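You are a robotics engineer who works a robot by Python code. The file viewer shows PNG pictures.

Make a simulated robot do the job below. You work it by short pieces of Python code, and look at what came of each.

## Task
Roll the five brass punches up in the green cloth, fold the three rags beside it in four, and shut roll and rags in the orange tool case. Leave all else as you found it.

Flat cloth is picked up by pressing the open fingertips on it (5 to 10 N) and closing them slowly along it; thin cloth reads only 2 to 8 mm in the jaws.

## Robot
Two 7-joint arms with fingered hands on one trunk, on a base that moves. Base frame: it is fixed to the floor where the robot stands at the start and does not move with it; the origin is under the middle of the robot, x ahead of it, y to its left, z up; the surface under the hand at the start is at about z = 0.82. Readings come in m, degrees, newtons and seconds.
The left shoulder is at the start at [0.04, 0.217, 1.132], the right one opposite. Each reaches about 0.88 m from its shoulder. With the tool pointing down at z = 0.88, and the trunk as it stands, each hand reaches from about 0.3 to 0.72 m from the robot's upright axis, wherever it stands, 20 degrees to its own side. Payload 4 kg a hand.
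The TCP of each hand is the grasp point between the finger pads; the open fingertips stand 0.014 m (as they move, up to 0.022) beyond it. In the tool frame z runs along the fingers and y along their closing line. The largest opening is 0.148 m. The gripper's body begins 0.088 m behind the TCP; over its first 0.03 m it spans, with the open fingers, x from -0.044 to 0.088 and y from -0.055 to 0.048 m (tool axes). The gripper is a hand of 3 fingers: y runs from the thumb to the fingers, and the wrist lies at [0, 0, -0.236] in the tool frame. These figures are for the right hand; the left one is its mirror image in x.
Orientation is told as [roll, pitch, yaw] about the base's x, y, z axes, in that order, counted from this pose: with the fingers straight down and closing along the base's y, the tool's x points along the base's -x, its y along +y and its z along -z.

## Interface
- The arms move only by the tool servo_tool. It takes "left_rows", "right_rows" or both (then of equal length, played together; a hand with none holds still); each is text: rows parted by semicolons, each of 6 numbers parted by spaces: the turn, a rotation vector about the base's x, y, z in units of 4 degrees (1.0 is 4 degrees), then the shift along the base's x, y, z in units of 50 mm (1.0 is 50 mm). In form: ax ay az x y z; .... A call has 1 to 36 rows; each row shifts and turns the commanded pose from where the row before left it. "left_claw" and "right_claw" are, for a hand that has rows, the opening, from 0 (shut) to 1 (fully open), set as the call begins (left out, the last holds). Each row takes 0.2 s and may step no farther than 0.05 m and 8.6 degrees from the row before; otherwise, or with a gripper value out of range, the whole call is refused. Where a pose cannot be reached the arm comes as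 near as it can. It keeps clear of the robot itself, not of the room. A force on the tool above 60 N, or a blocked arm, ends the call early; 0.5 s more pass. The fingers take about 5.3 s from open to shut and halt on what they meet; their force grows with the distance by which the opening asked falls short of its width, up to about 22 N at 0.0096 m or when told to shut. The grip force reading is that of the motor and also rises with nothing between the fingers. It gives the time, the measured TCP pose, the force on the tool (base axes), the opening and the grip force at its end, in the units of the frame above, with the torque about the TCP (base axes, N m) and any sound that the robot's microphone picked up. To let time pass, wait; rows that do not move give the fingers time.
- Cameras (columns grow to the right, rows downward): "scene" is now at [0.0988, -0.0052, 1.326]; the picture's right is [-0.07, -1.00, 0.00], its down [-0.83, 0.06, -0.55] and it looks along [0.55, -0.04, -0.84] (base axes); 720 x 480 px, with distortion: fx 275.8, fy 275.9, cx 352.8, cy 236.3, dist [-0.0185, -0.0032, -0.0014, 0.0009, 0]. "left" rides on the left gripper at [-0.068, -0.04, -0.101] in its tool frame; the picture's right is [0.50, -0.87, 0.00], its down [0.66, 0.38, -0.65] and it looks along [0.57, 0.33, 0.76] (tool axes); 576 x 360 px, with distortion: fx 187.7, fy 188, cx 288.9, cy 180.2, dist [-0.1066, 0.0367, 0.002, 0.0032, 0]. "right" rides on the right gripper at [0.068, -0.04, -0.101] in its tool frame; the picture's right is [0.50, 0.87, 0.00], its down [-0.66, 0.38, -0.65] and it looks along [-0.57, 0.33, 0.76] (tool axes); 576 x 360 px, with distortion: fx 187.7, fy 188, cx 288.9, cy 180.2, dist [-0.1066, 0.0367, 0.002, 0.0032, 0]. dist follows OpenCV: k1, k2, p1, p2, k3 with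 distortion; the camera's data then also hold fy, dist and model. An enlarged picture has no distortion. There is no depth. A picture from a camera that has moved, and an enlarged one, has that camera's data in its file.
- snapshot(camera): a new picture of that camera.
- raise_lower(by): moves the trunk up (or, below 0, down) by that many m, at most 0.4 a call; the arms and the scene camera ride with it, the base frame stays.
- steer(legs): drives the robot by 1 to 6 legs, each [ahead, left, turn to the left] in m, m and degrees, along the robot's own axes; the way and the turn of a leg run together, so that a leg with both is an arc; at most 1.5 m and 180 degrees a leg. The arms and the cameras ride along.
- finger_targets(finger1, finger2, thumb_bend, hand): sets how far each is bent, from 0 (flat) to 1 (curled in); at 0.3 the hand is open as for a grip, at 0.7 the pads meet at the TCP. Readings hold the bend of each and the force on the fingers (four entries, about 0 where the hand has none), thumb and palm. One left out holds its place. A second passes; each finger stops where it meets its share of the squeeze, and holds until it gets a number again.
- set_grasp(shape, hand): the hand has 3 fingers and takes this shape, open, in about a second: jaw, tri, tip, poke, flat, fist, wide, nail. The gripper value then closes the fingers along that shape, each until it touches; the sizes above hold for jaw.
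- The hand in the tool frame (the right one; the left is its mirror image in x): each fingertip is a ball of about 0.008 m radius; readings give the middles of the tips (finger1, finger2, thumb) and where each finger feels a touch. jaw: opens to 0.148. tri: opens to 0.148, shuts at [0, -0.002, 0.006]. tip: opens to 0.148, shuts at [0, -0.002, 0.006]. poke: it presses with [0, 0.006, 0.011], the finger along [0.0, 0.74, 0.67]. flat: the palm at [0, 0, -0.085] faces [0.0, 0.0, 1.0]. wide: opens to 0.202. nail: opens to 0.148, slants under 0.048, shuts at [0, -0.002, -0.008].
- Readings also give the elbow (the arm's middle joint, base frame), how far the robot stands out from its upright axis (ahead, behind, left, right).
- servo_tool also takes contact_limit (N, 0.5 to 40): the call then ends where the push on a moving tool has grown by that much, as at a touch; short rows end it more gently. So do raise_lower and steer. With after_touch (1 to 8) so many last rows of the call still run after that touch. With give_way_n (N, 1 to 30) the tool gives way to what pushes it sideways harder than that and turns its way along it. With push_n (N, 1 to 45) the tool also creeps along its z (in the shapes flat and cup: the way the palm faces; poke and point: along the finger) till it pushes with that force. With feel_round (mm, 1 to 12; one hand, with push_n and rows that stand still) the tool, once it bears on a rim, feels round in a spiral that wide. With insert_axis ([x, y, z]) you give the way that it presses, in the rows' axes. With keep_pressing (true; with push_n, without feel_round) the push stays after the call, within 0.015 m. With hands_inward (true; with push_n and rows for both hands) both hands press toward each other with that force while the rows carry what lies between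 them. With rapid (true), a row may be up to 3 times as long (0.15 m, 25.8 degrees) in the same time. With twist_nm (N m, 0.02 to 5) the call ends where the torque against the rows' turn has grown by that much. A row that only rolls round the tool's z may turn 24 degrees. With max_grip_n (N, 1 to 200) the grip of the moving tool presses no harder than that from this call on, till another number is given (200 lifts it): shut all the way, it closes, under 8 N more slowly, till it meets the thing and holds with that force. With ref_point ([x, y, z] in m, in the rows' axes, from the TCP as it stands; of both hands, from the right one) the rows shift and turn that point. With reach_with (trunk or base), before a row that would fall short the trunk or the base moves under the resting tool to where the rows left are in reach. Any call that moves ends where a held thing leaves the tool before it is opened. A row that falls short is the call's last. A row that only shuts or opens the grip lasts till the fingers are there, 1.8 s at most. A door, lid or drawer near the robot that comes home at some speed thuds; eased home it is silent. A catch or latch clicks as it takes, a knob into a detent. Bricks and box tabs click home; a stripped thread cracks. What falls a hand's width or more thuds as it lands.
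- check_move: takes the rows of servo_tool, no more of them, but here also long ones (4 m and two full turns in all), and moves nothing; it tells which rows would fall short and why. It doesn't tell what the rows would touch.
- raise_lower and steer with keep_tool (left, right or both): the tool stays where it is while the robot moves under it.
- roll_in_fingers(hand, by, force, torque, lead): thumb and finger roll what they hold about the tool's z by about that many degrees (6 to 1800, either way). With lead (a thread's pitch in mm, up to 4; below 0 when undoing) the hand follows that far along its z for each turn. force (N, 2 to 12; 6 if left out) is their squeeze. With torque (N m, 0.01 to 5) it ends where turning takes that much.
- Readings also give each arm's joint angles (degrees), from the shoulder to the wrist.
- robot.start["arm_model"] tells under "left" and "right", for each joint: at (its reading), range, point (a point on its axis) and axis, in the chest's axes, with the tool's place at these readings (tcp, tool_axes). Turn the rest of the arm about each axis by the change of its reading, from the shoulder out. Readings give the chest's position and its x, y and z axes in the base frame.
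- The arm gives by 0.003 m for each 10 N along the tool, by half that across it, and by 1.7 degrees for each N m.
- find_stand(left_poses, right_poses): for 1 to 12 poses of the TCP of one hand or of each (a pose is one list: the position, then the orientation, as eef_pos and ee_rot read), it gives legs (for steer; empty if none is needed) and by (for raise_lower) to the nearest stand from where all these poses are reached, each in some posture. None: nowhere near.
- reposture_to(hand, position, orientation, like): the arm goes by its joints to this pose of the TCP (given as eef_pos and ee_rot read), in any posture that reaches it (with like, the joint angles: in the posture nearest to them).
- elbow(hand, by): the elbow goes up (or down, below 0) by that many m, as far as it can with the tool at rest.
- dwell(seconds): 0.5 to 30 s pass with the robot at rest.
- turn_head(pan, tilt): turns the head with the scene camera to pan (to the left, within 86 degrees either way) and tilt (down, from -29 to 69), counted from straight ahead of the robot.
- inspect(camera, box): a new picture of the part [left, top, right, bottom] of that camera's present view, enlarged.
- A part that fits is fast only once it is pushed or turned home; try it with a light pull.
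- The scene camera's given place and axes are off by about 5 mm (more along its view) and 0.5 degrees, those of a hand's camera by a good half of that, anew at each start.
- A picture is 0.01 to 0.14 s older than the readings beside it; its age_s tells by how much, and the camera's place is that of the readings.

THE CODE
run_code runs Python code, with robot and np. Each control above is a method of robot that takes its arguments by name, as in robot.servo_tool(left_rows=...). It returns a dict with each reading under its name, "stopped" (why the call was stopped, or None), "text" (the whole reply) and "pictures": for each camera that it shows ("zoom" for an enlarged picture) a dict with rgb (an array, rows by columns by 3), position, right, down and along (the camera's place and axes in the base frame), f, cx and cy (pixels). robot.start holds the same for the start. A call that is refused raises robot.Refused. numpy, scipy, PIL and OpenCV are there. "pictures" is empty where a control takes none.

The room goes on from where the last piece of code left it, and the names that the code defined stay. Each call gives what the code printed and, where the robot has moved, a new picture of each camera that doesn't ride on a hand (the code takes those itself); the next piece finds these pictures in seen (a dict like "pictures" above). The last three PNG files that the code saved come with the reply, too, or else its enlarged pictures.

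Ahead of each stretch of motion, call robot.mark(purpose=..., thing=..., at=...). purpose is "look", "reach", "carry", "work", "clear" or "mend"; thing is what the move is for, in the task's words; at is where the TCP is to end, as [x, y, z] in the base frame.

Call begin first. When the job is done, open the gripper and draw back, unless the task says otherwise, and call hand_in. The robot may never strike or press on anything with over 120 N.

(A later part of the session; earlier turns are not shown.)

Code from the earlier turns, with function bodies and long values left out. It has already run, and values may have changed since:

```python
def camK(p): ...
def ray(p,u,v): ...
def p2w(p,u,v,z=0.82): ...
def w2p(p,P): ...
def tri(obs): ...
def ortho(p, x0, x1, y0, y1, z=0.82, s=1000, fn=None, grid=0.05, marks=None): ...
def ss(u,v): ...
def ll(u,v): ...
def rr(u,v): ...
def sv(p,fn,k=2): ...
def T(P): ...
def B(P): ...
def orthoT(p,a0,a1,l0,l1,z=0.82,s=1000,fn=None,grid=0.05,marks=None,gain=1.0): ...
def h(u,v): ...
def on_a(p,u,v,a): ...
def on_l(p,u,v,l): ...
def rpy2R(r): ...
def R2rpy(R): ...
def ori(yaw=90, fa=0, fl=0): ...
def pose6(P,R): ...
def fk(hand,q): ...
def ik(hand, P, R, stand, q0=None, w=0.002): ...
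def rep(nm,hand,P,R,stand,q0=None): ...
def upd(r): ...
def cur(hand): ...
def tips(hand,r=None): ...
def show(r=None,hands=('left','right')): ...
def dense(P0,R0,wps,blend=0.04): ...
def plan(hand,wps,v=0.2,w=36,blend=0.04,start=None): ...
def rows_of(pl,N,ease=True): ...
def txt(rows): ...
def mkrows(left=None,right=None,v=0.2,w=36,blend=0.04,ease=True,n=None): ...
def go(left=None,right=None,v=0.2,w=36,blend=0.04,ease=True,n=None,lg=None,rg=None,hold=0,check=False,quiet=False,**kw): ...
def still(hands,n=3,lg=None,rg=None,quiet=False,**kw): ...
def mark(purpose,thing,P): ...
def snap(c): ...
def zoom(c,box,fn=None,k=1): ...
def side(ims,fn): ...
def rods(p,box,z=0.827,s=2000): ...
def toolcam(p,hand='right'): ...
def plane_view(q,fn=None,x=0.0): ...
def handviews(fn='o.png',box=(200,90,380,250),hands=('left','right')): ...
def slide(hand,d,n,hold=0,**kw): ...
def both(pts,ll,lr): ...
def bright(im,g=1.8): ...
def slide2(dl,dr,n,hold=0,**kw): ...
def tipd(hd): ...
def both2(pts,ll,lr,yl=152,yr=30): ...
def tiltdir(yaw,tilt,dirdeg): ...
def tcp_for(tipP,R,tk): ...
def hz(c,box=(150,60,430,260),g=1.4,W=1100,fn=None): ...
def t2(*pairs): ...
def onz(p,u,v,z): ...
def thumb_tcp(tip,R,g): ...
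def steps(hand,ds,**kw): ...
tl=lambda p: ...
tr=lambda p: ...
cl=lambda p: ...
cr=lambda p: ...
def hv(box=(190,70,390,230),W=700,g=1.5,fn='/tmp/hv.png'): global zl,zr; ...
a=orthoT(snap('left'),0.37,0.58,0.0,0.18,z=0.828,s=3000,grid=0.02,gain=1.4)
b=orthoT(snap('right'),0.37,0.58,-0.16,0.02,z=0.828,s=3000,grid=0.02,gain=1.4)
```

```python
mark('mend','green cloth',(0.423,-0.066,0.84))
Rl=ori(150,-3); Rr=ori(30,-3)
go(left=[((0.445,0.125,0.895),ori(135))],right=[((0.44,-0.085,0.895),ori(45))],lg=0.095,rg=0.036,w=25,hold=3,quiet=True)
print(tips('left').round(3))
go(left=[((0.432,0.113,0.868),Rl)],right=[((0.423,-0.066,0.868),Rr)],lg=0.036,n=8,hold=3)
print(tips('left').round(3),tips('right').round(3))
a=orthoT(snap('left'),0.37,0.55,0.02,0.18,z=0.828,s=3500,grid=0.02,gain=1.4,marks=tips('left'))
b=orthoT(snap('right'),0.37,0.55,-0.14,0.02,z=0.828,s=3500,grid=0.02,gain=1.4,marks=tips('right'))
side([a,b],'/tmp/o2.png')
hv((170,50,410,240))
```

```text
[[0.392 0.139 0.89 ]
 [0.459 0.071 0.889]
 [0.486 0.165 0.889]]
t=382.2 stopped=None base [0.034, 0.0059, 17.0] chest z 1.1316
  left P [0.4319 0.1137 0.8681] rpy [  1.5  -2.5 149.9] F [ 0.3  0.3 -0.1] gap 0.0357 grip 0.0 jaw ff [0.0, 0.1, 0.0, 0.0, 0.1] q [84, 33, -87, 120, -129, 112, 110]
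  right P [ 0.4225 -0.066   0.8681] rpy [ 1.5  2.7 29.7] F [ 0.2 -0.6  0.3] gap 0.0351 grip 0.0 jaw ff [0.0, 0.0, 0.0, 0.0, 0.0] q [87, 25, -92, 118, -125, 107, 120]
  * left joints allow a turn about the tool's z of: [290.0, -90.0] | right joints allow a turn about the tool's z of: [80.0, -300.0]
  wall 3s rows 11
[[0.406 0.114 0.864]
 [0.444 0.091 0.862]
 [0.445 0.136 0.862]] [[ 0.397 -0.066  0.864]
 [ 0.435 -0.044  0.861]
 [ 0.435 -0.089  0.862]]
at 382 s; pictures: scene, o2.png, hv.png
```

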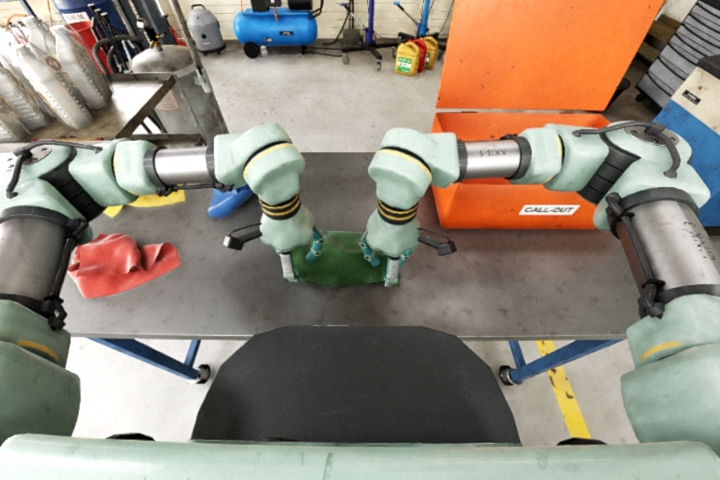

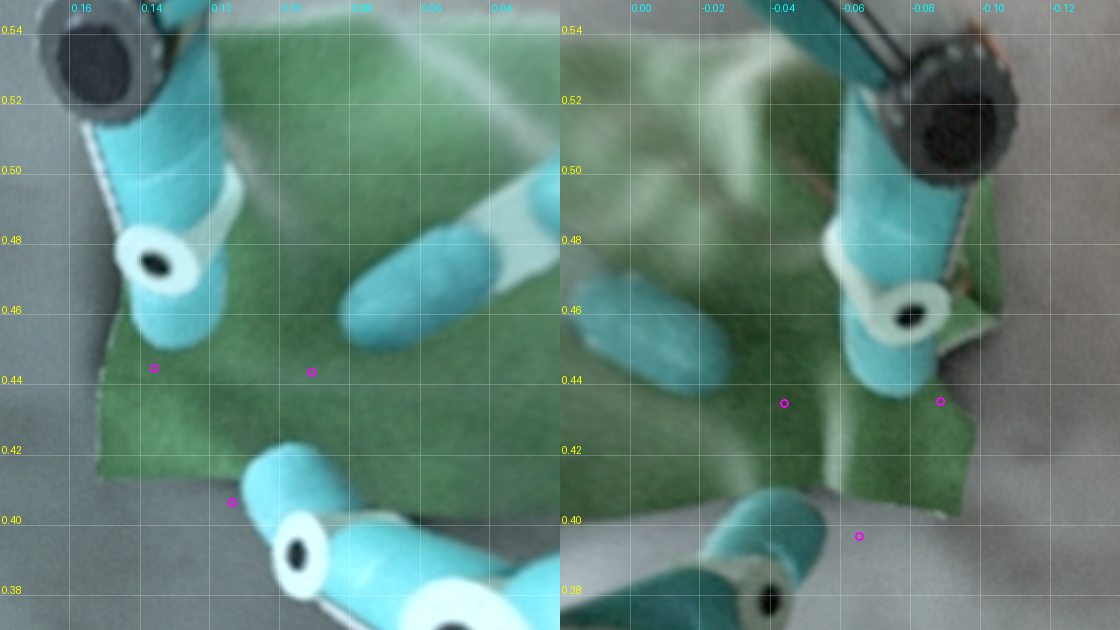

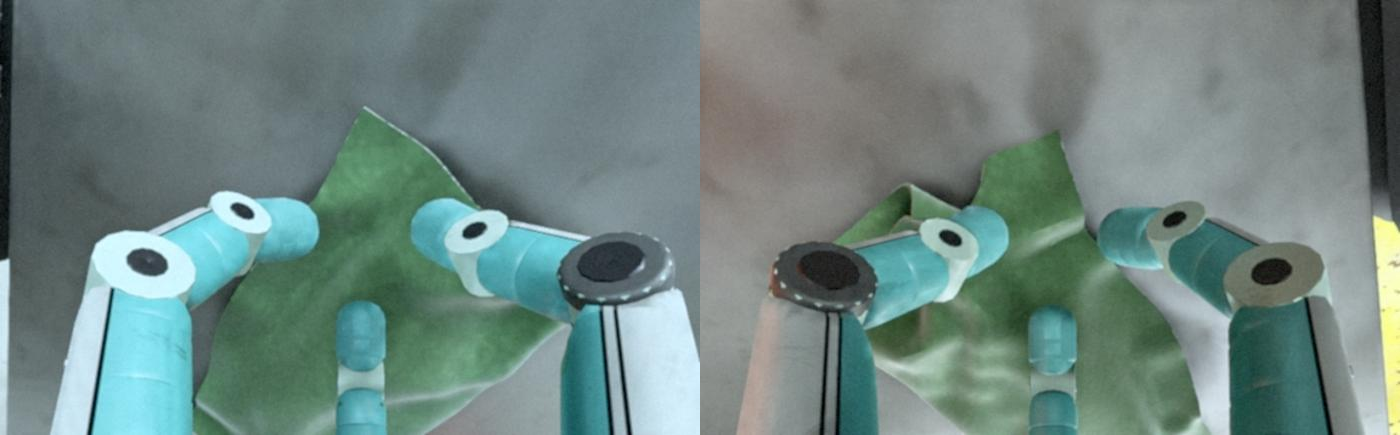

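```python
go(left=[((0.427,0.113,0.8385),Rl)],right=[((0.418,-0.062,0.8385),Rr)],n=3,quiet=True)
still(('left','right'),3,push_n=6)
slide2((0.003,-0.012,0),(0.003,0.012,0),6,4,left_claw=0,right_claw=0,push_n=6)
tipd('left');tipd('right')
mark('mend','green cloth',(0.44,-0.05,0.89))
go(left=[((0.435,0.101,0.875),Rl),((0.46,0.101,0.91),Rl)],right=[((0.428,-0.050,0.875),Rr),((0.455,-0.052,0.91),Rr)],v=0.08)
tipd('left');tipd('right')
hv((170,50,410,240))
z=zoom('scene',[270,185,430,325],'/tmp/z.png')
```

```text
t=384.3 stopped=None base [0.034, 0.0059, 17.0] chest z 1.1317
  left P [0.4269 0.1126 0.8364] rpy [  1.4  -2.4 149.9] F [ 0.6 -0.3  1.8] gap 0.0359 grip 0.0 jaw ff [0.0, 0.1, 0.1, 0.1, 0.1] q [80, 33, -89, 120, -132, 110, 112]
  right P [ 0.4183 -0.0618  0.8362] rpy [ 1.4  2.1 30.1] F [ 0.2 -0.6  5.9] gap 0.0357 grip 0.1 jaw ff [0.0, 0.0, 0.0, 0.0, 0.0] q [84, 24, -94, 118, -129, 105, 121]
  * left joints allow a turn about the tool's z of: [300.0, -80.0] | right joints allow a turn about the tool's z of: [80.0, -310.0]
t=386.6 stopped=None base [0.0339, 0.0058, 17.0] chest z 1.1316
  left P [0.4301 0.0997 0.8371] rpy [  1.5  -2.3 149.9] F [-0.   0.2  6.3] gap 0.0023 grip 21.9 jaw ff [0.1, 0.0, 0.0, 0.0, 0.1] q [80, 31, -89, 119, -132, 110, 112]
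  right P [ 0.4207 -0.0496  0.8369] rpy [ 1.6  2.3 30.1] F [-1.2 -1.1  5.1] gap 0.0 grip 21.9 jaw ff [0.8, 0.1, 0.1, 0.1, 0.0] q [84, 22, -94, 116, -128, 105, 121]
  * left joints allow a turn about the tool's z of: [300.0, -80.0] | right joints allow a turn about the tool's z of: [80.0, -310.0]
left tip dist [0.0166, 0.0164, 0.0155] mid [0.4296 0.0995 0.8309]
right tip dist [0.0164, 0.0167, 0.0151] mid [ 0.4204 -0.0494  0.8305]
t=388.4 stopped=None base [0.034, 0.0059, 17.0] chest z 1.1316
  left P [0.4602 0.1013 0.9076] rpy [  1.4  -3.2 149.9] F [-0.8  1.   1. ] gap 0.0023 grip 22.1 jaw ff [0.0, 0.1, 0.0, 0.1, 0.0] q [89, 30, -86, 113, -125, 115, 105]
  right P [ 0.4554 -0.052   0.9078] rpy [ 1.4  2.6 30.2] F [-0.4  0.  -0.5] gap 0.0 grip 21.0 jaw ff [0.0, 0.0, 0.0, 0.0, 0.1] q [92, 22, -90, 110, -121, 110, 113]
  * left joints allow a turn about the tool's z of: [280.0, -90.0] | right joints allow a turn about the tool's z of: [90.0, -290.0]
  wall 16s rows 7
left tip dist [0.0166, 0.0161, 0.0144] mid [0.4598 0.1008 0.9013]
right tip dist [0.0145, 0.0151, 0.0143] mid [ 0.4553 -0.0523  0.9013]
at 389 s; pictures: scene, hv.png, z.png
```

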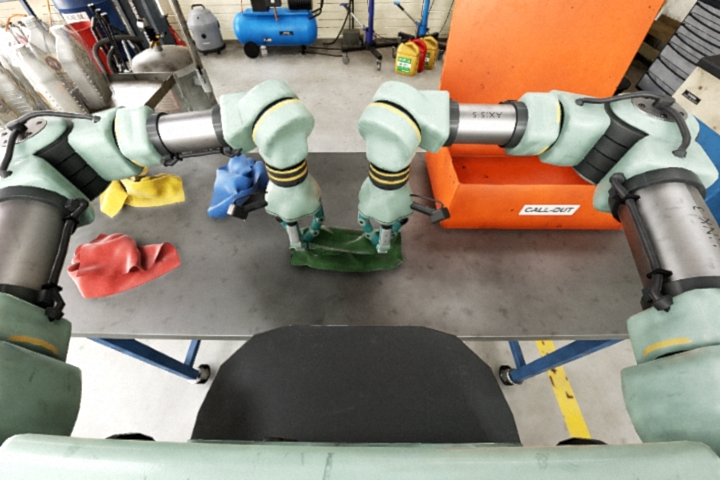

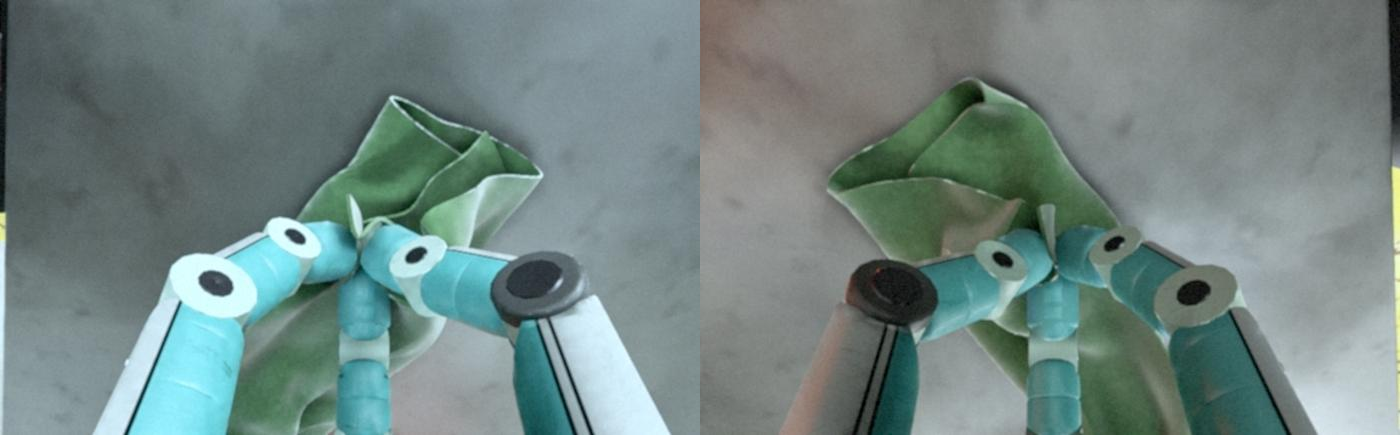

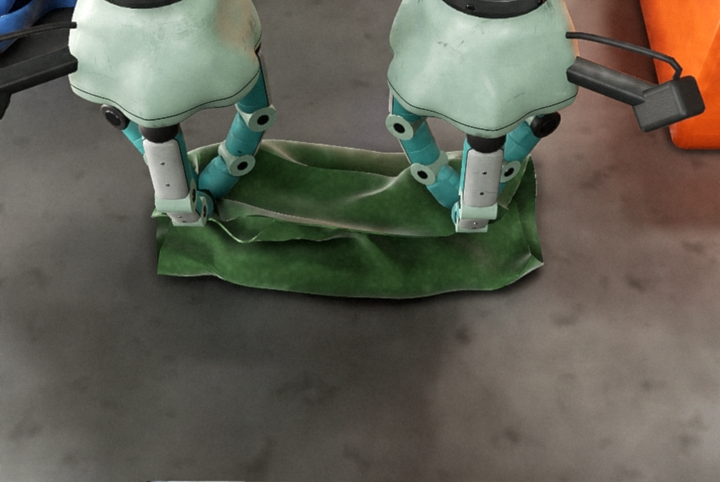

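```python
mark('mend','green cloth',(0.688,-0.052,0.84))
ll,lr=0.101,-0.054
pts=[(0.53,0.945,0),(0.61,0.925,4),(0.662,0.872,7),(0.683,0.843,8)]
go(left=[((a,ll,z),ori(150,f)) for a,z,f in pts],right=[((a,lr,z),ori(30,f)) for a,z,f in pts],v=0.11,blend=0.03,hold=1)
hv((170,50,410,240))
z=zoom('scene',[270,150,430,300],'/tmp/z.png')
```

```text
t=391.9 stopped=None base [0.034, 0.0059, 17.0] chest z 1.1316
  left P [0.6826 0.1004 0.844 ] rpy [ -3.9   7.6 149.8] F [-0.7  0.3  2.2] gap 0.0023 grip 22.2 jaw ff [0.0, 0.0, 0.1, 0.1, 0.0] q [85, 16, -90, 63, -129, 96, 79]
  right P [ 0.6827 -0.0537  0.8432] rpy [-4.  -6.9 30.4] F [-0.5 -0.2  0.5] gap 0.0 grip 21.9 jaw ff [0.0, 0.1, 0.0, 0.0, 0.1] q [87, 8, -96, 57, -123, 93, 82]
  * left joints allow a turn about the tool's z of: [250.0, -110.0] | right joints allow a turn about the tool's z of: [110.0, -250.0]
  wall 20s rows 16
at 392 s; pictures: scene, hv.png, z.png
```

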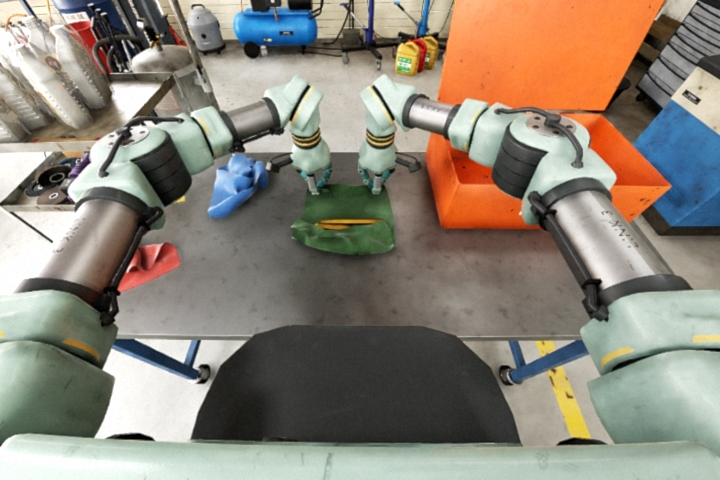

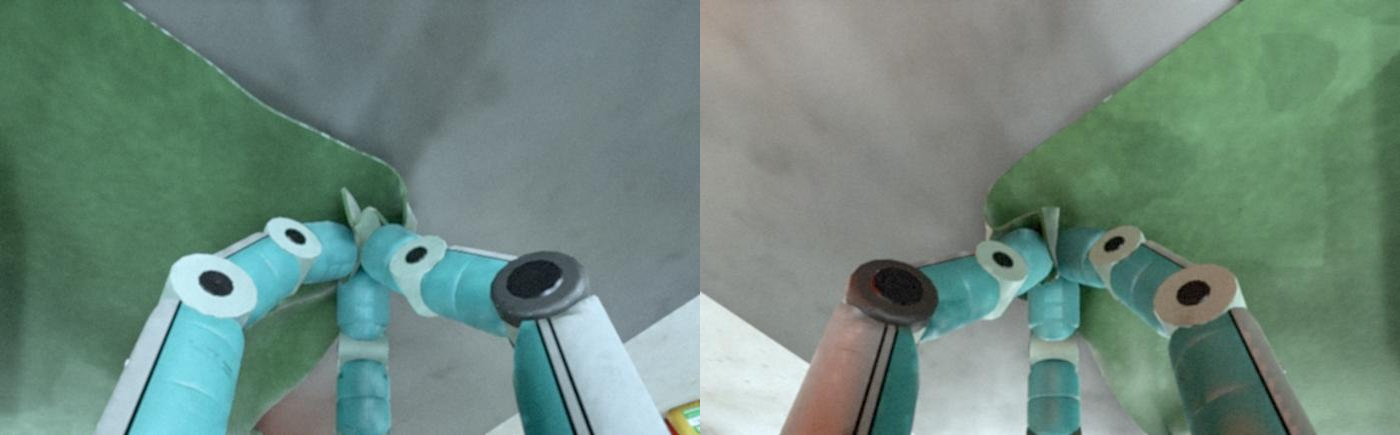

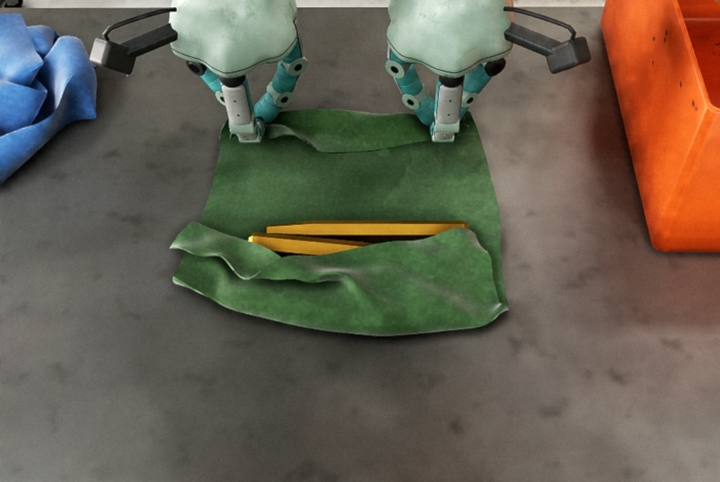

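```python
pts=[(0.70,0.846,12),(0.745,0.843,20)]
still(('left','right'),1,lg=0.008,rg=0.008,quiet=True)
go(left=[((a,ll+0.006,z),ori(150,f)) for a,z,f in pts],right=[((a,lr-0.008,z),ori(30,f)) for a,z,f in pts],n=8,hold=1)
tipd('left');tipd('right')
hv((170,50,410,240))
z=zoom('scene',[270,150,430,300],'/tmp/z.png')
```

```text
t=395.6 stopped=None base [0.0339, 0.0058, 17.0] chest z 1.1316
  left P [0.7452 0.1061 0.8435] rpy [-10.3  17.  148.6] F [-0.1  0.9  0.9] gap 0.0074 grip 0.1 jaw ff [0.0, 0.0, 0.0, 0.0, 0.0] q [83, 13, -88, 55, -134, 85, 80]
  right P [ 0.7456 -0.0621  0.8423] rpy [-10.2 -17.2  31.5] F [0.5 0.2 0.5] gap 0.0078 grip 0.0 jaw ff [0.0, 0.0, 0.0, 0.0, 0.0] q [85, 7, -94, 50, -128, 82, 84]
  * left joints allow a turn about the tool's z of: [260.0, -100.0] | right joints allow a turn about the tool's z of: [100.0, -260.0]
  wall 13s rows 9
left tip dist [0.0228, 0.0217, 0.0216] mid [0.747  0.1059 0.8376]
right tip dist [0.0207, 0.0211, 0.0202] mid [ 0.7479 -0.062   0.8366]
at 396 s; pictures: scene, hv.png, z.png
```

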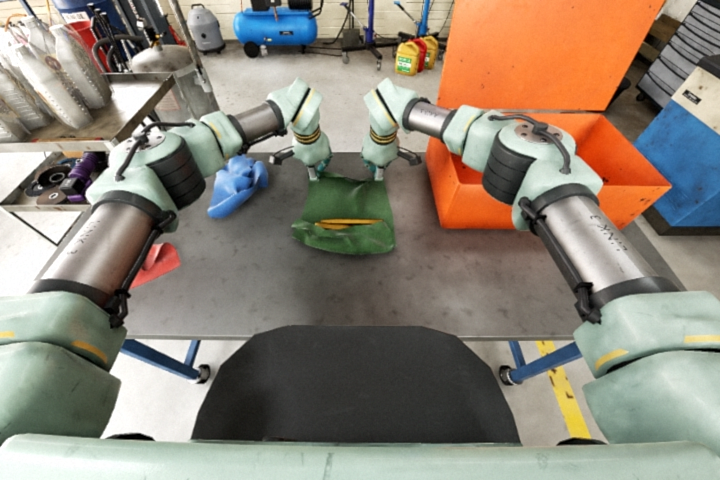

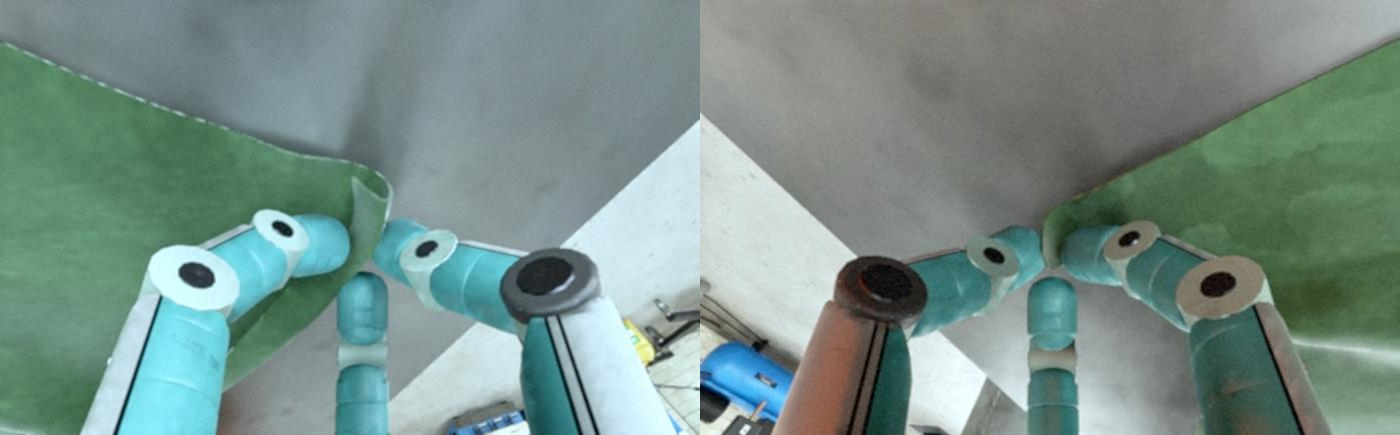

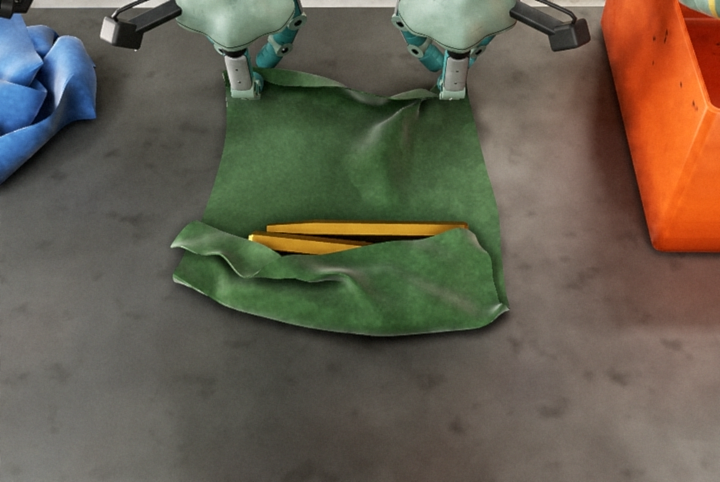

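```python
pts=[(0.782,0.840,26)]
go(left=[((a,ll+0.008,z),ori(150,f)) for a,z,f in pts],right=[((a,lr-0.010,z),ori(30,f)) for a,z,f in pts],n=4,quiet=True)
mark('reach','green cloth',(0.54,-0.065,0.90))
go(left=[((0.775,0.11,0.885),ori(148,24)),((0.66,0.115,0.915),ori(120,10)),((0.545,0.125,0.905),ori(90))],right=[((0.775,-0.066,0.885),ori(32,24)),((0.66,-0.075,0.915),ori(60,10)),((0.545,-0.085,0.905),ori(90))],lg=0.044,rg=0.044,v=0.2)
hv((170,70,410,260),W=750)
zs=hz('scene',(275,160,425,275),g=1.6,W=1400,fn='/tmp/zs.png')
a=orthoT(snap('left'),0.45,0.65,0.0,0.18,z=0.832,s=3000,grid=0.02,gain=1.4)
b=orthoT(snap('right'),0.45,0.65,-0.14,0.04,z=0.832,s=3000,grid=0.02,gain=1.4)
side([a,b],'/tmp/o2.png')
```

```text
t=400.3 stopped=None base [0.034, 0.0059, 17.0] chest z 1.1316
  left P [0.5442 0.1252 0.9048] rpy [-0.1  0.2 89.7] F [0.3 0.1 0.8] gap 0.0444 grip 0.1 jaw ff [0.0, 0.0, 0.1, 0.0, 0.0] q [96, 30, -98, 98, -117, 102, 35]
  right P [ 0.5433 -0.0853  0.9048] rpy [ 0.  -0.2 90.1] F [ 0.6 -0.3  0. ] gap 0.0455 grip 0.0 jaw ff [0.0, 0.0, 0.0, 0.1, 0.1] q [99, 23, -101, 95, -113, 98, 41]
  * left joints allow a turn about the tool's z of: [210.0, -160.0] | right joints allow a turn about the tool's z of: [160.0, -210.0]
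  wall 9s rows 12
at 400 s; pictures: scene, hv.png, zs.png, o2.png
```

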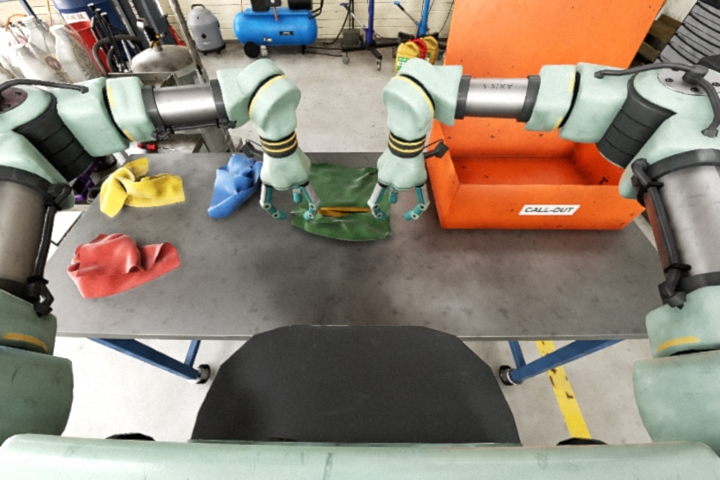

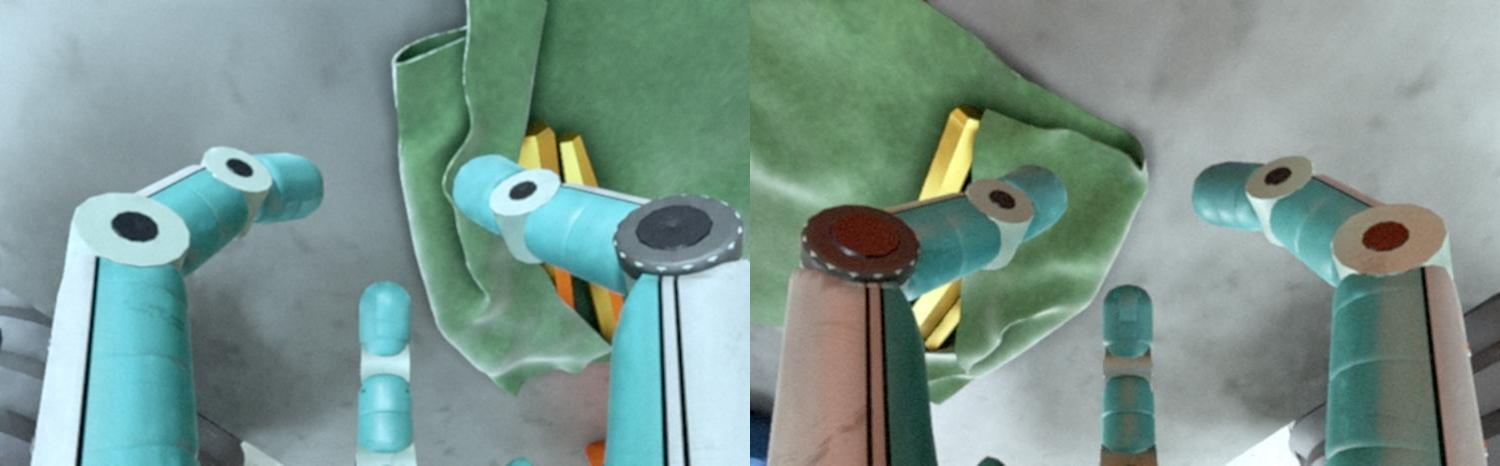

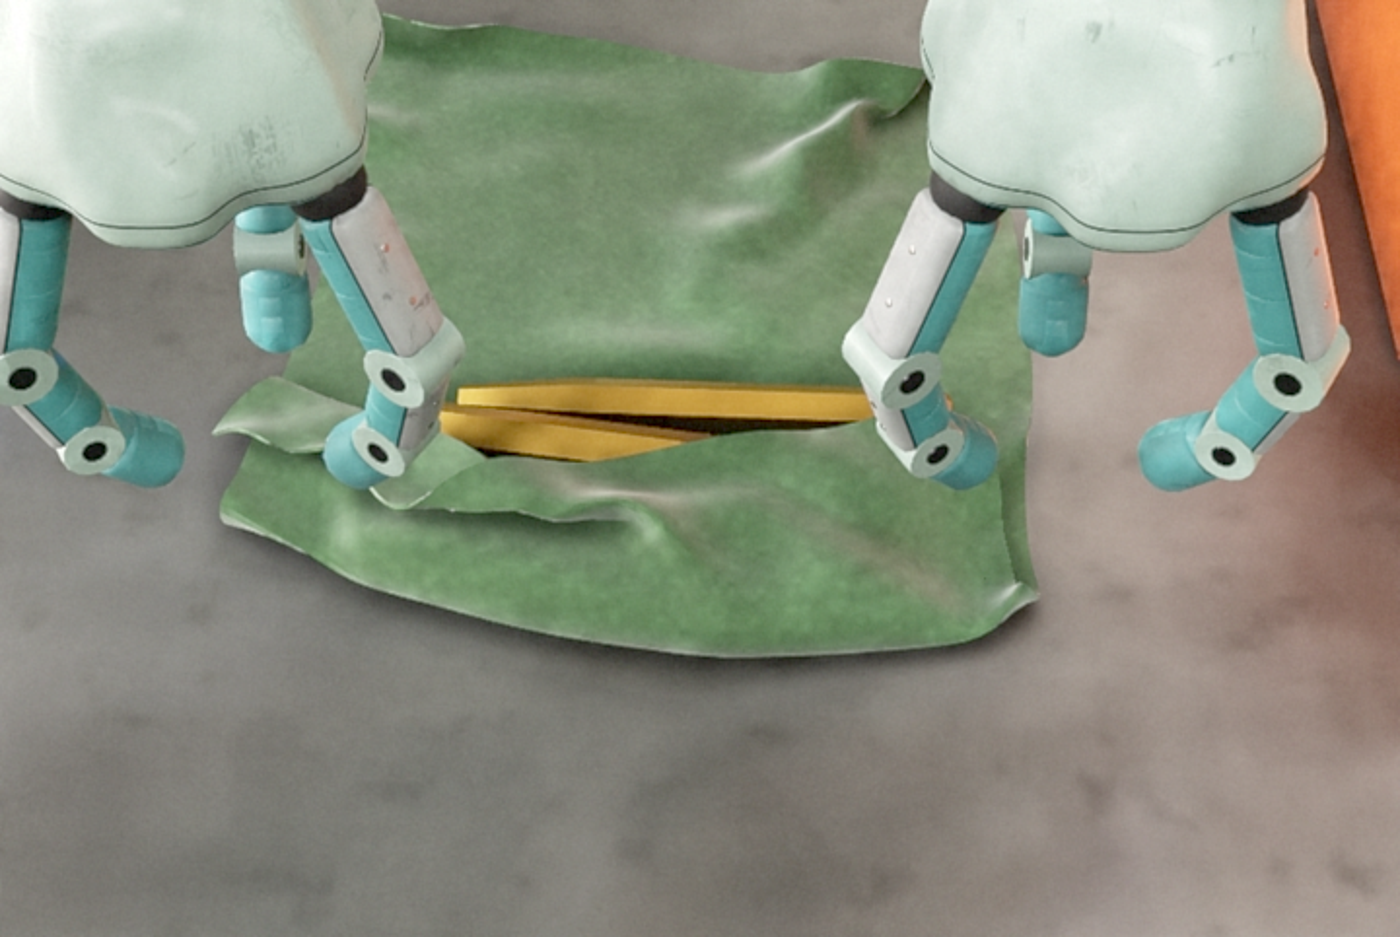

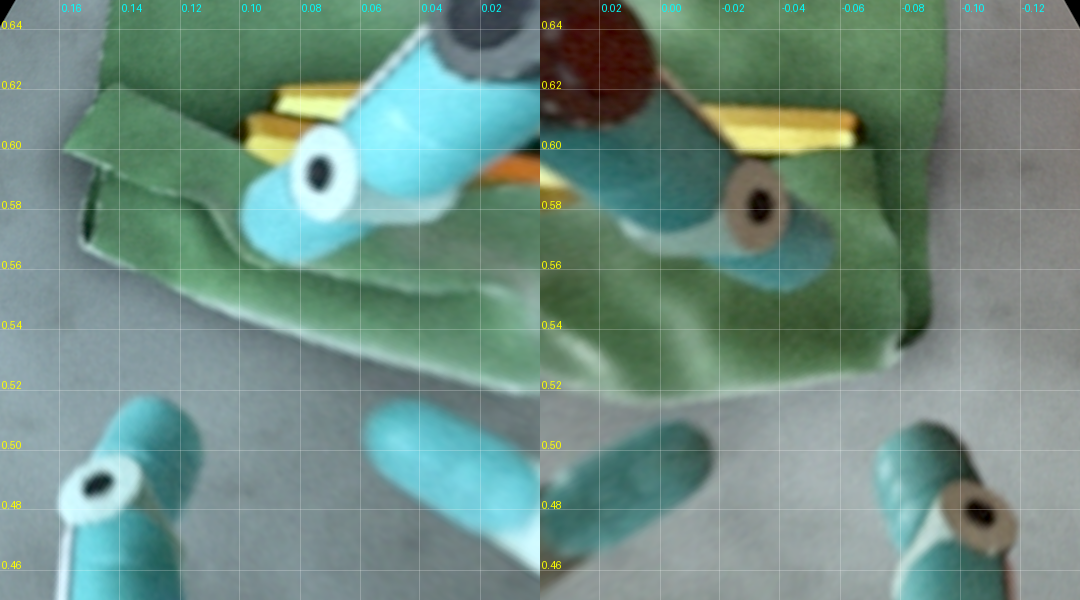

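```python
zl=hz('left',(230,30,390,230),W=800,g=1.5)
zr=hz('right',(200,80,360,250),W=800,g=1.6)
for uv in [(385,15),(600,45),(780,72),(920,68)]: print('far edge',onz(zs,*uv,0.823))
for uv in [(460,392),(950,400),(440,415)]: print('rod',onz(zs,*uv,0.835))
```

```text
far edge [0.8095 0.1205 0.823 ]
far edge [0.7923 0.042  0.823 ]
far edge [ 0.7771 -0.0223  0.823 ]
far edge [ 0.7793 -0.072   0.823 ]
rod [0.6103 0.078  0.835 ]
rod [ 0.6069 -0.0709  0.835 ]
rod [0.6008 0.0834 0.835 ]
at 400 s; pictures: hl.png, hr.png
```

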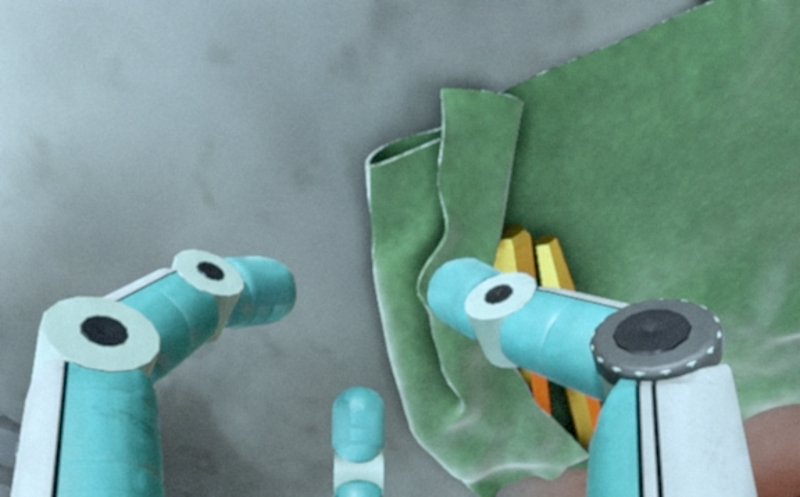

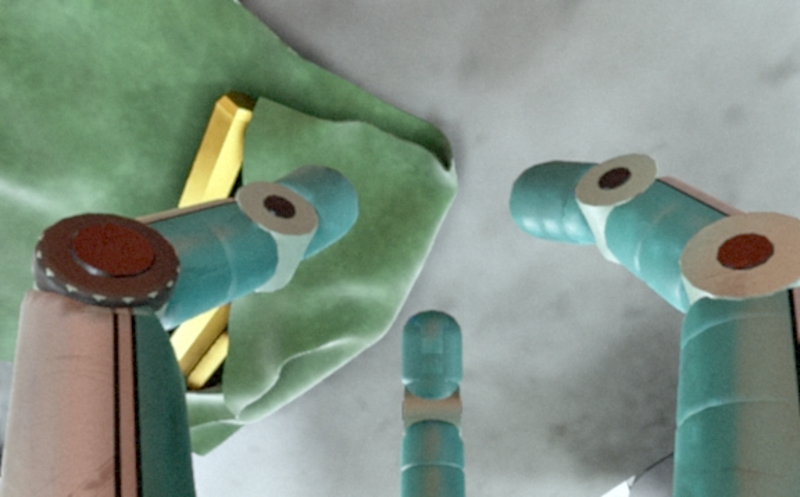

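```python
print('hem corner',t2((zs,(215,432)),(zl,(442,90))))
print('hem fold end',t2((zs,(275,378)),(zl,(520,100))))
print('near fold end',t2((zs,(222,518)),(zl,(368,162))))
print('arch',t2((zs,(400,508)),(zl,(420,290))),t2((zl,(420,290)),(zr,(240,420))))
print('rod2 end',t2((zs,(442,412)),(zl,(512,232))))
print('rod1 tip',t2((zs,(460,395)),(zl,(548,240))),t2((zl,(548,240)),(zr,(170,370))))
print('hem end mid',t2((zs,(640,510)),(zl,(462,408))))
print('R corner',onz(zr,258,98,0.84), t2((zs,(1035,598)),(zr,(452,172))))
```

```text
hem corner (array([0.602 , 0.1549, 0.8247]), [0.0018, 0.0018])
hem fold end (array([0.6245, 0.1387, 0.825 ]), [0.0014, 0.0014])
near fold end (array([0.5682, 0.1478, 0.8245]), [0.0013, 0.0013])
arch (array([0.5637, 0.093 , 0.8343]), [0.0009, 0.0009]) (array([0.5591, 0.0964, 0.8396]), [0.0048, 0.0048])
rod2 end (array([0.6106, 0.0879, 0.821 ]), [0.0044, 0.0044])
rod1 tip (array([0.6206, 0.0804, 0.822 ]), [0.0007, 0.0007]) (array([0.6068, 0.0877, 0.8324]), [0.0111, 0.0111])
hem end mid (array([0.5552, 0.0225, 0.8428]), [0.0011, 0.0011])
R corner [ 0.5999 -0.0734  0.84  ] (array([ 0.5309, -0.0859,  0.8381]), [0.0046, 0.0046])
at 400 s; pictures: none, as the robot has not moved
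```

```python
mark('reach','green cloth',(0.575,-0.036,0.856))
go(left=[((0.598,0.131,0.88),ori(90)),((0.600,0.131,0.8405),ori(90))],right=[((0.574,-0.04,0.89),ori(90)),((0.575,-0.036,0.861),ori(90))],lg=0.040,rg=0.038,v=0.07,blend=0.012)
hv((190,60,400,230),fn='/tmp/hv0.png')
slide('left',(-0.009,-0.008,0),6,4,left_claw=0)
still('right',3,push_n=4)
print(tips('right').round(4))
slide('right',(-0.009,0.0,0),6,4,right_claw=0,push_n=4)
tipd('left');tipd('right')
hv((190,60,400,230))
```

```text
t=402.6 stopped=None base [0.0339, 0.0059, 17.0] chest z 1.1316
  left P [0.5998 0.1315 0.8409] rpy [ 0.1 -0.2 90.3] F [0.2 1.6 2.3] gap 0.0401 grip 0.0 jaw ff [0.0, 0.0, 0.0, 0.0, 0.1] q [90, 25, -100, 81, -118, 96, 28]
  right P [ 0.5755 -0.0356  0.8611] rpy [ 0.  -0.1 90. ] F [ 0.4 -0.3  0.6] gap 0.0375 grip 0.2 jaw ff [0.0, 0.0, 0.0, 0.1, 0.0] q [94, 14, -102, 82, -114, 95, 38]
  * left joints allow a turn about the tool's z of: [200.0, -170.0] | right joints allow a turn about the tool's z of: [160.0, -210.0]
  wall 8s rows 9
t=405.0 stopped=None base [0.034, 0.0059, 17.0] chest z 1.1316
  left P [0.5909 0.1233 0.8408] rpy [-0.  -0.2 90.3] F [0.7 0.4 3.7] gap 0.0 grip 21.6 jaw ff [0.0, 0.0, 0.0, 0.0, 0.0] q [90, 25, -100, 84, -118, 96, 30]
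  * left joints allow a turn about the tool's z of: [200.0, -170.0]
t=406.2 stopped=None base [0.034, 0.0059, 17.0] chest z 1.1316
  right P [ 0.5756 -0.036   0.8564] rpy [ 0.1 -0.1 90. ] F [ 0.4 -0.4  0.5] gap 0.0375 grip 0.0 jaw ff [0.0, 0.0, 0.0, 0.1, 0.0] q [93, 14, -102, 81, -114, 94, 39]
  * right joints allow a turn about the tool's z of: [160.0, -210.0]
[[ 0.5622 -0.0591  0.8502]
 [ 0.5632 -0.0131  0.8509]
 [ 0.6022 -0.0353  0.8502]]
t=408.6 stopped=None base [0.034, 0.0059, 17.0] chest z 1.1316
  right P [ 0.5668 -0.0357  0.851 ] rpy [ 0.  -0.1 90. ] F [ 0.3 -0.2  0.3] gap 0.0 grip 22.4 jaw ff [0.0, 0.1, 0.0, 0.0, 0.0] q [92, 14, -102, 84, -115, 94, 41]
  * right joints allow a turn about the tool's z of: [160.0, -210.0]
left tip dist [0.0127, 0.0136, 0.0099] mid [0.5912 0.1213 0.8349]
right tip dist [0.0109, 0.0096, 0.0108] mid [ 0.566  -0.0364  0.8444]
at 409 s; pictures: scene, hv0.png, hv.png
```

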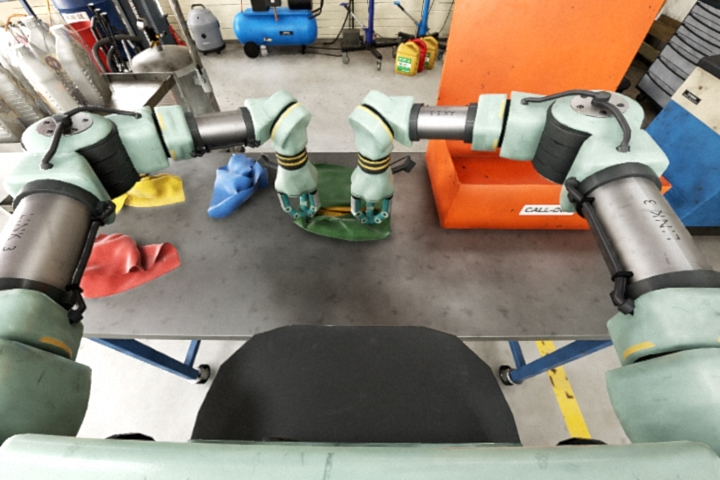

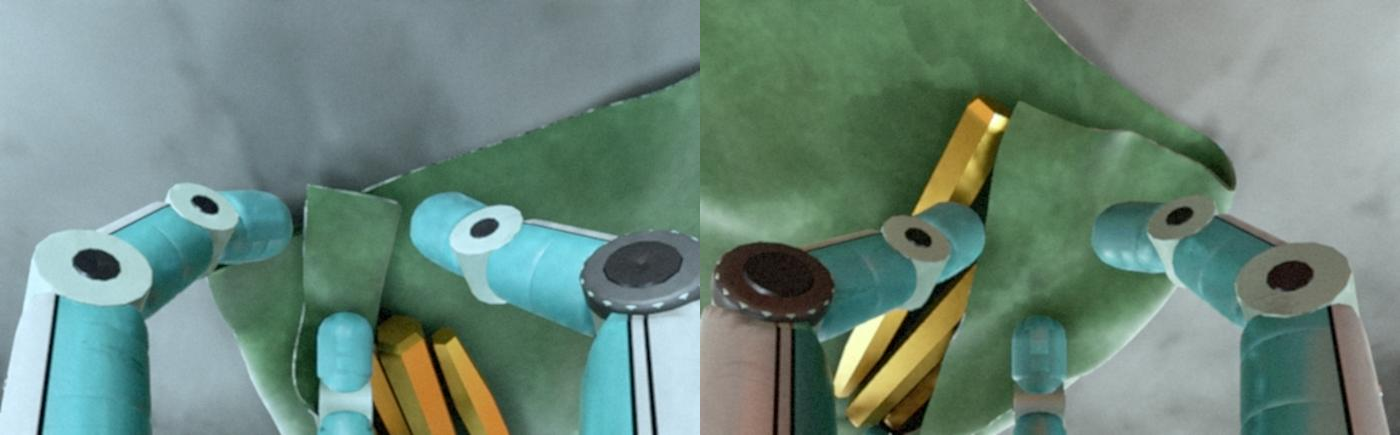

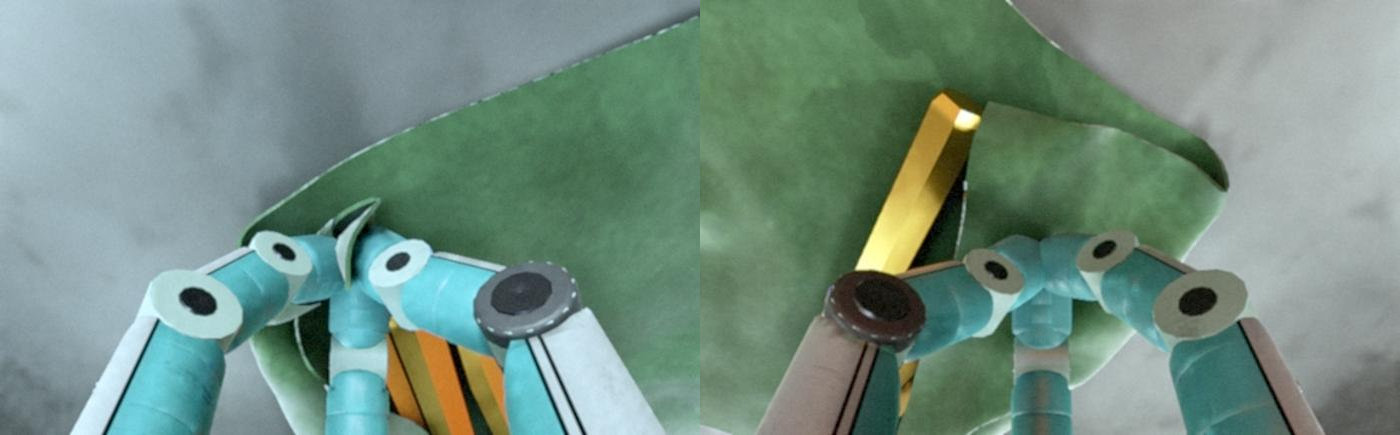

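```python
mark('mend','green cloth',(0.563,-0.036,0.848))
go(right=[((0.563,-0.036,0.856),ori(90))],n=2,hold=5,rg=0.038,quiet=True)
go(right=[((0.563,-0.036,0.838),ori(90))],n=5,contact_limit=4)
still('right',2,push_n=5)
print(tips('right').round(4))
zr=hz('right',(190,60,400,230),W=700,fn='/tmp/hv0.png')
slide('right',(-0.009,0.0,0),6,4,right_claw=0,push_n=5)
tipd('right')
hv((190,60,400,230))
```

```text
t=411.4 stopped=stopped in row 4 (right hand): the force on the tool changed by as much as was asked; the commanded pose now lies on the row's line, as far along as the tool got base [0.034, 0.0059, 17.0] chest z 1.1316
  right P [ 0.5632 -0.0355  0.8485] rpy [ 0.  -0.1 90. ] F [ 0.4 -0.7  2.1] gap 0.0369 grip 0.1 jaw ff [0.0, 0.1, 0.1, 0.0, 0.1] q [92, 14, -102, 85, -115, 94, 42]
  * right joints allow a turn about the tool's z of: [150.0, -210.0] | stopped in row 4 (right hand): the force on the tool changed by as much as was asked; the commanded pose now lies on the row's line, as far along as the tool got
  wall 13s rows 5
t=412.0 stopped=None base [0.034, 0.0059, 17.0] chest z 1.1316
  right P [ 0.5627 -0.0357  0.8482] rpy [ 0.  -0.2 90.1] F [ 0.2 -0.4  4.2] gap 0.0374 grip 0.0 jaw ff [0.1, 0.0, 0.0, 0.0, 0.1] q [92, 15, -102, 85, -115, 94, 42]
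  * right joints allow a turn about the tool's z of: [150.0, -210.0]
[[ 0.5496 -0.059   0.8423]
 [ 0.549  -0.0127  0.8423]
 [ 0.5892 -0.0361  0.8422]]
t=414.6 stopped=None base [0.034, 0.0059, 17.0] chest z 1.1316
  right P [ 0.5541 -0.0351  0.8499] rpy [-0.3 -0.2 90.1] F [ 1.5 -0.1  5.5] gap 0.0084 grip 5.3 jaw ff [0.1, 2.1, 0.0, 0.1, 2.8] q [92, 15, -102, 88, -116, 94, 44]
  * right joints allow a turn about the tool's z of: [150.0, -220.0]
right tip dist [0.0161, 0.0171, 0.0238] mid [ 0.5582 -0.033   0.8437]
at 415 s; pictures: scene, hv0.png, hv.png
```

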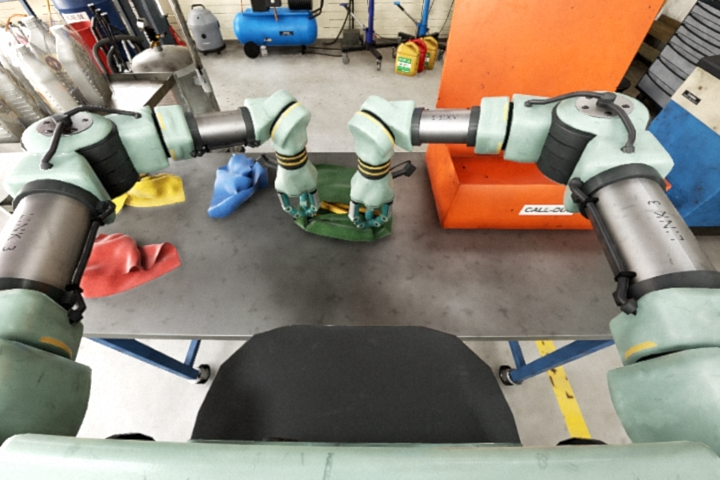

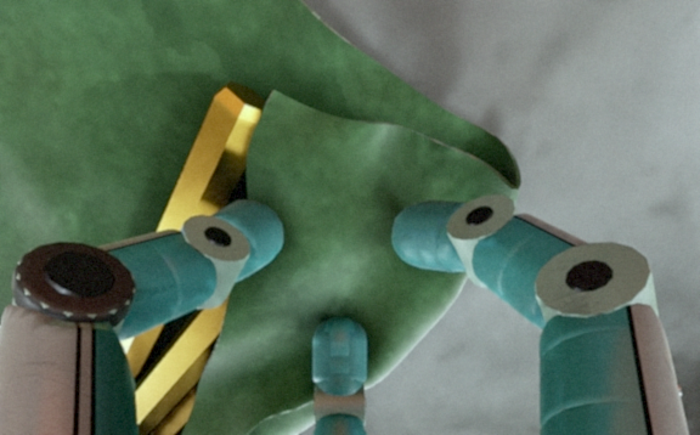

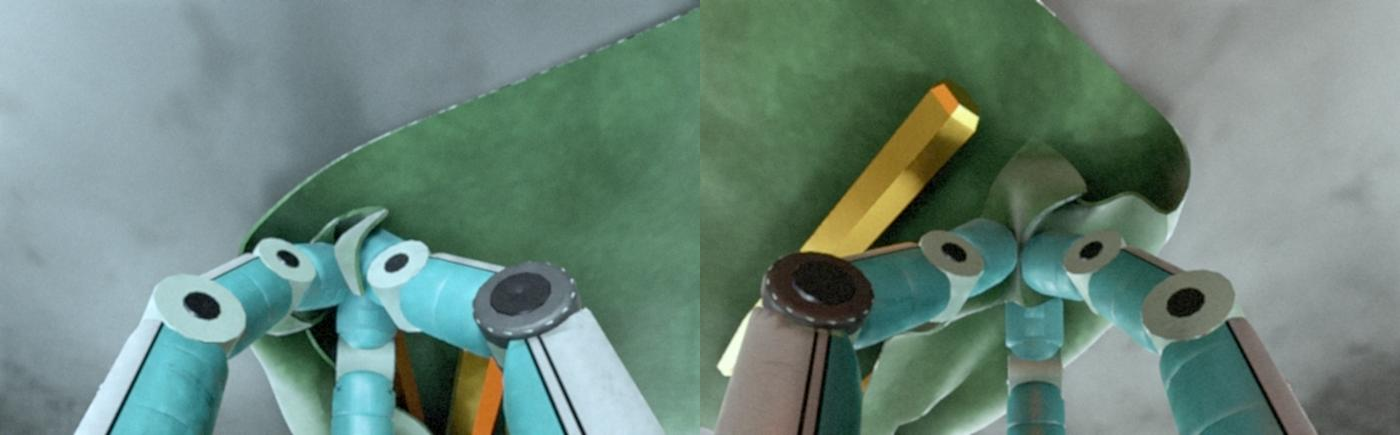

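```python
go(left=[((0.585,0.12,0.865),ori(90))],right=[((0.552,-0.035,0.872),ori(90))],n=5,hold=3)
tipd('left');tipd('right')
hv((170,60,410,260),W=750)
zs=hz('scene',(275,165,425,275),g=1.6,W=1200,fn='/tmp/zs.png')
```

```text
t=416.9 stopped=None base [0.034, 0.0059, 17.0] chest z 1.1316
  left P [0.5849 0.1201 0.8643] rpy [ 0.1 -0.2 90.4] F [0.4 1.2 0.4] gap 0.0 grip 21.3 jaw ff [0.0, 0.1, 0.1, 0.0, 0.0] q [92, 25, -100, 86, -118, 98, 31]
  right P [ 0.5518 -0.0353  0.8696] rpy [ 0.5  0.4 89.6] F [ 0.2 -0.2 -0.8] gap 0.0069 grip 9.6 jaw ff [0.0, 0.0, 0.1, 0.1, 0.1] q [95, 15, -102, 88, -114, 96, 43]
  * left joints allow a turn about the tool's z of: [200.0, -170.0] | right joints allow a turn about the tool's z of: [150.0, -210.0]
  wall 25s rows 8
left tip dist [0.014, 0.0119, 0.0111] mid [0.5851 0.1163 0.8591]
right tip dist [0.0143, 0.0169, 0.0212] mid [ 0.5555 -0.0334  0.8639]
at 417 s; pictures: scene, hv.png, zs.png
```

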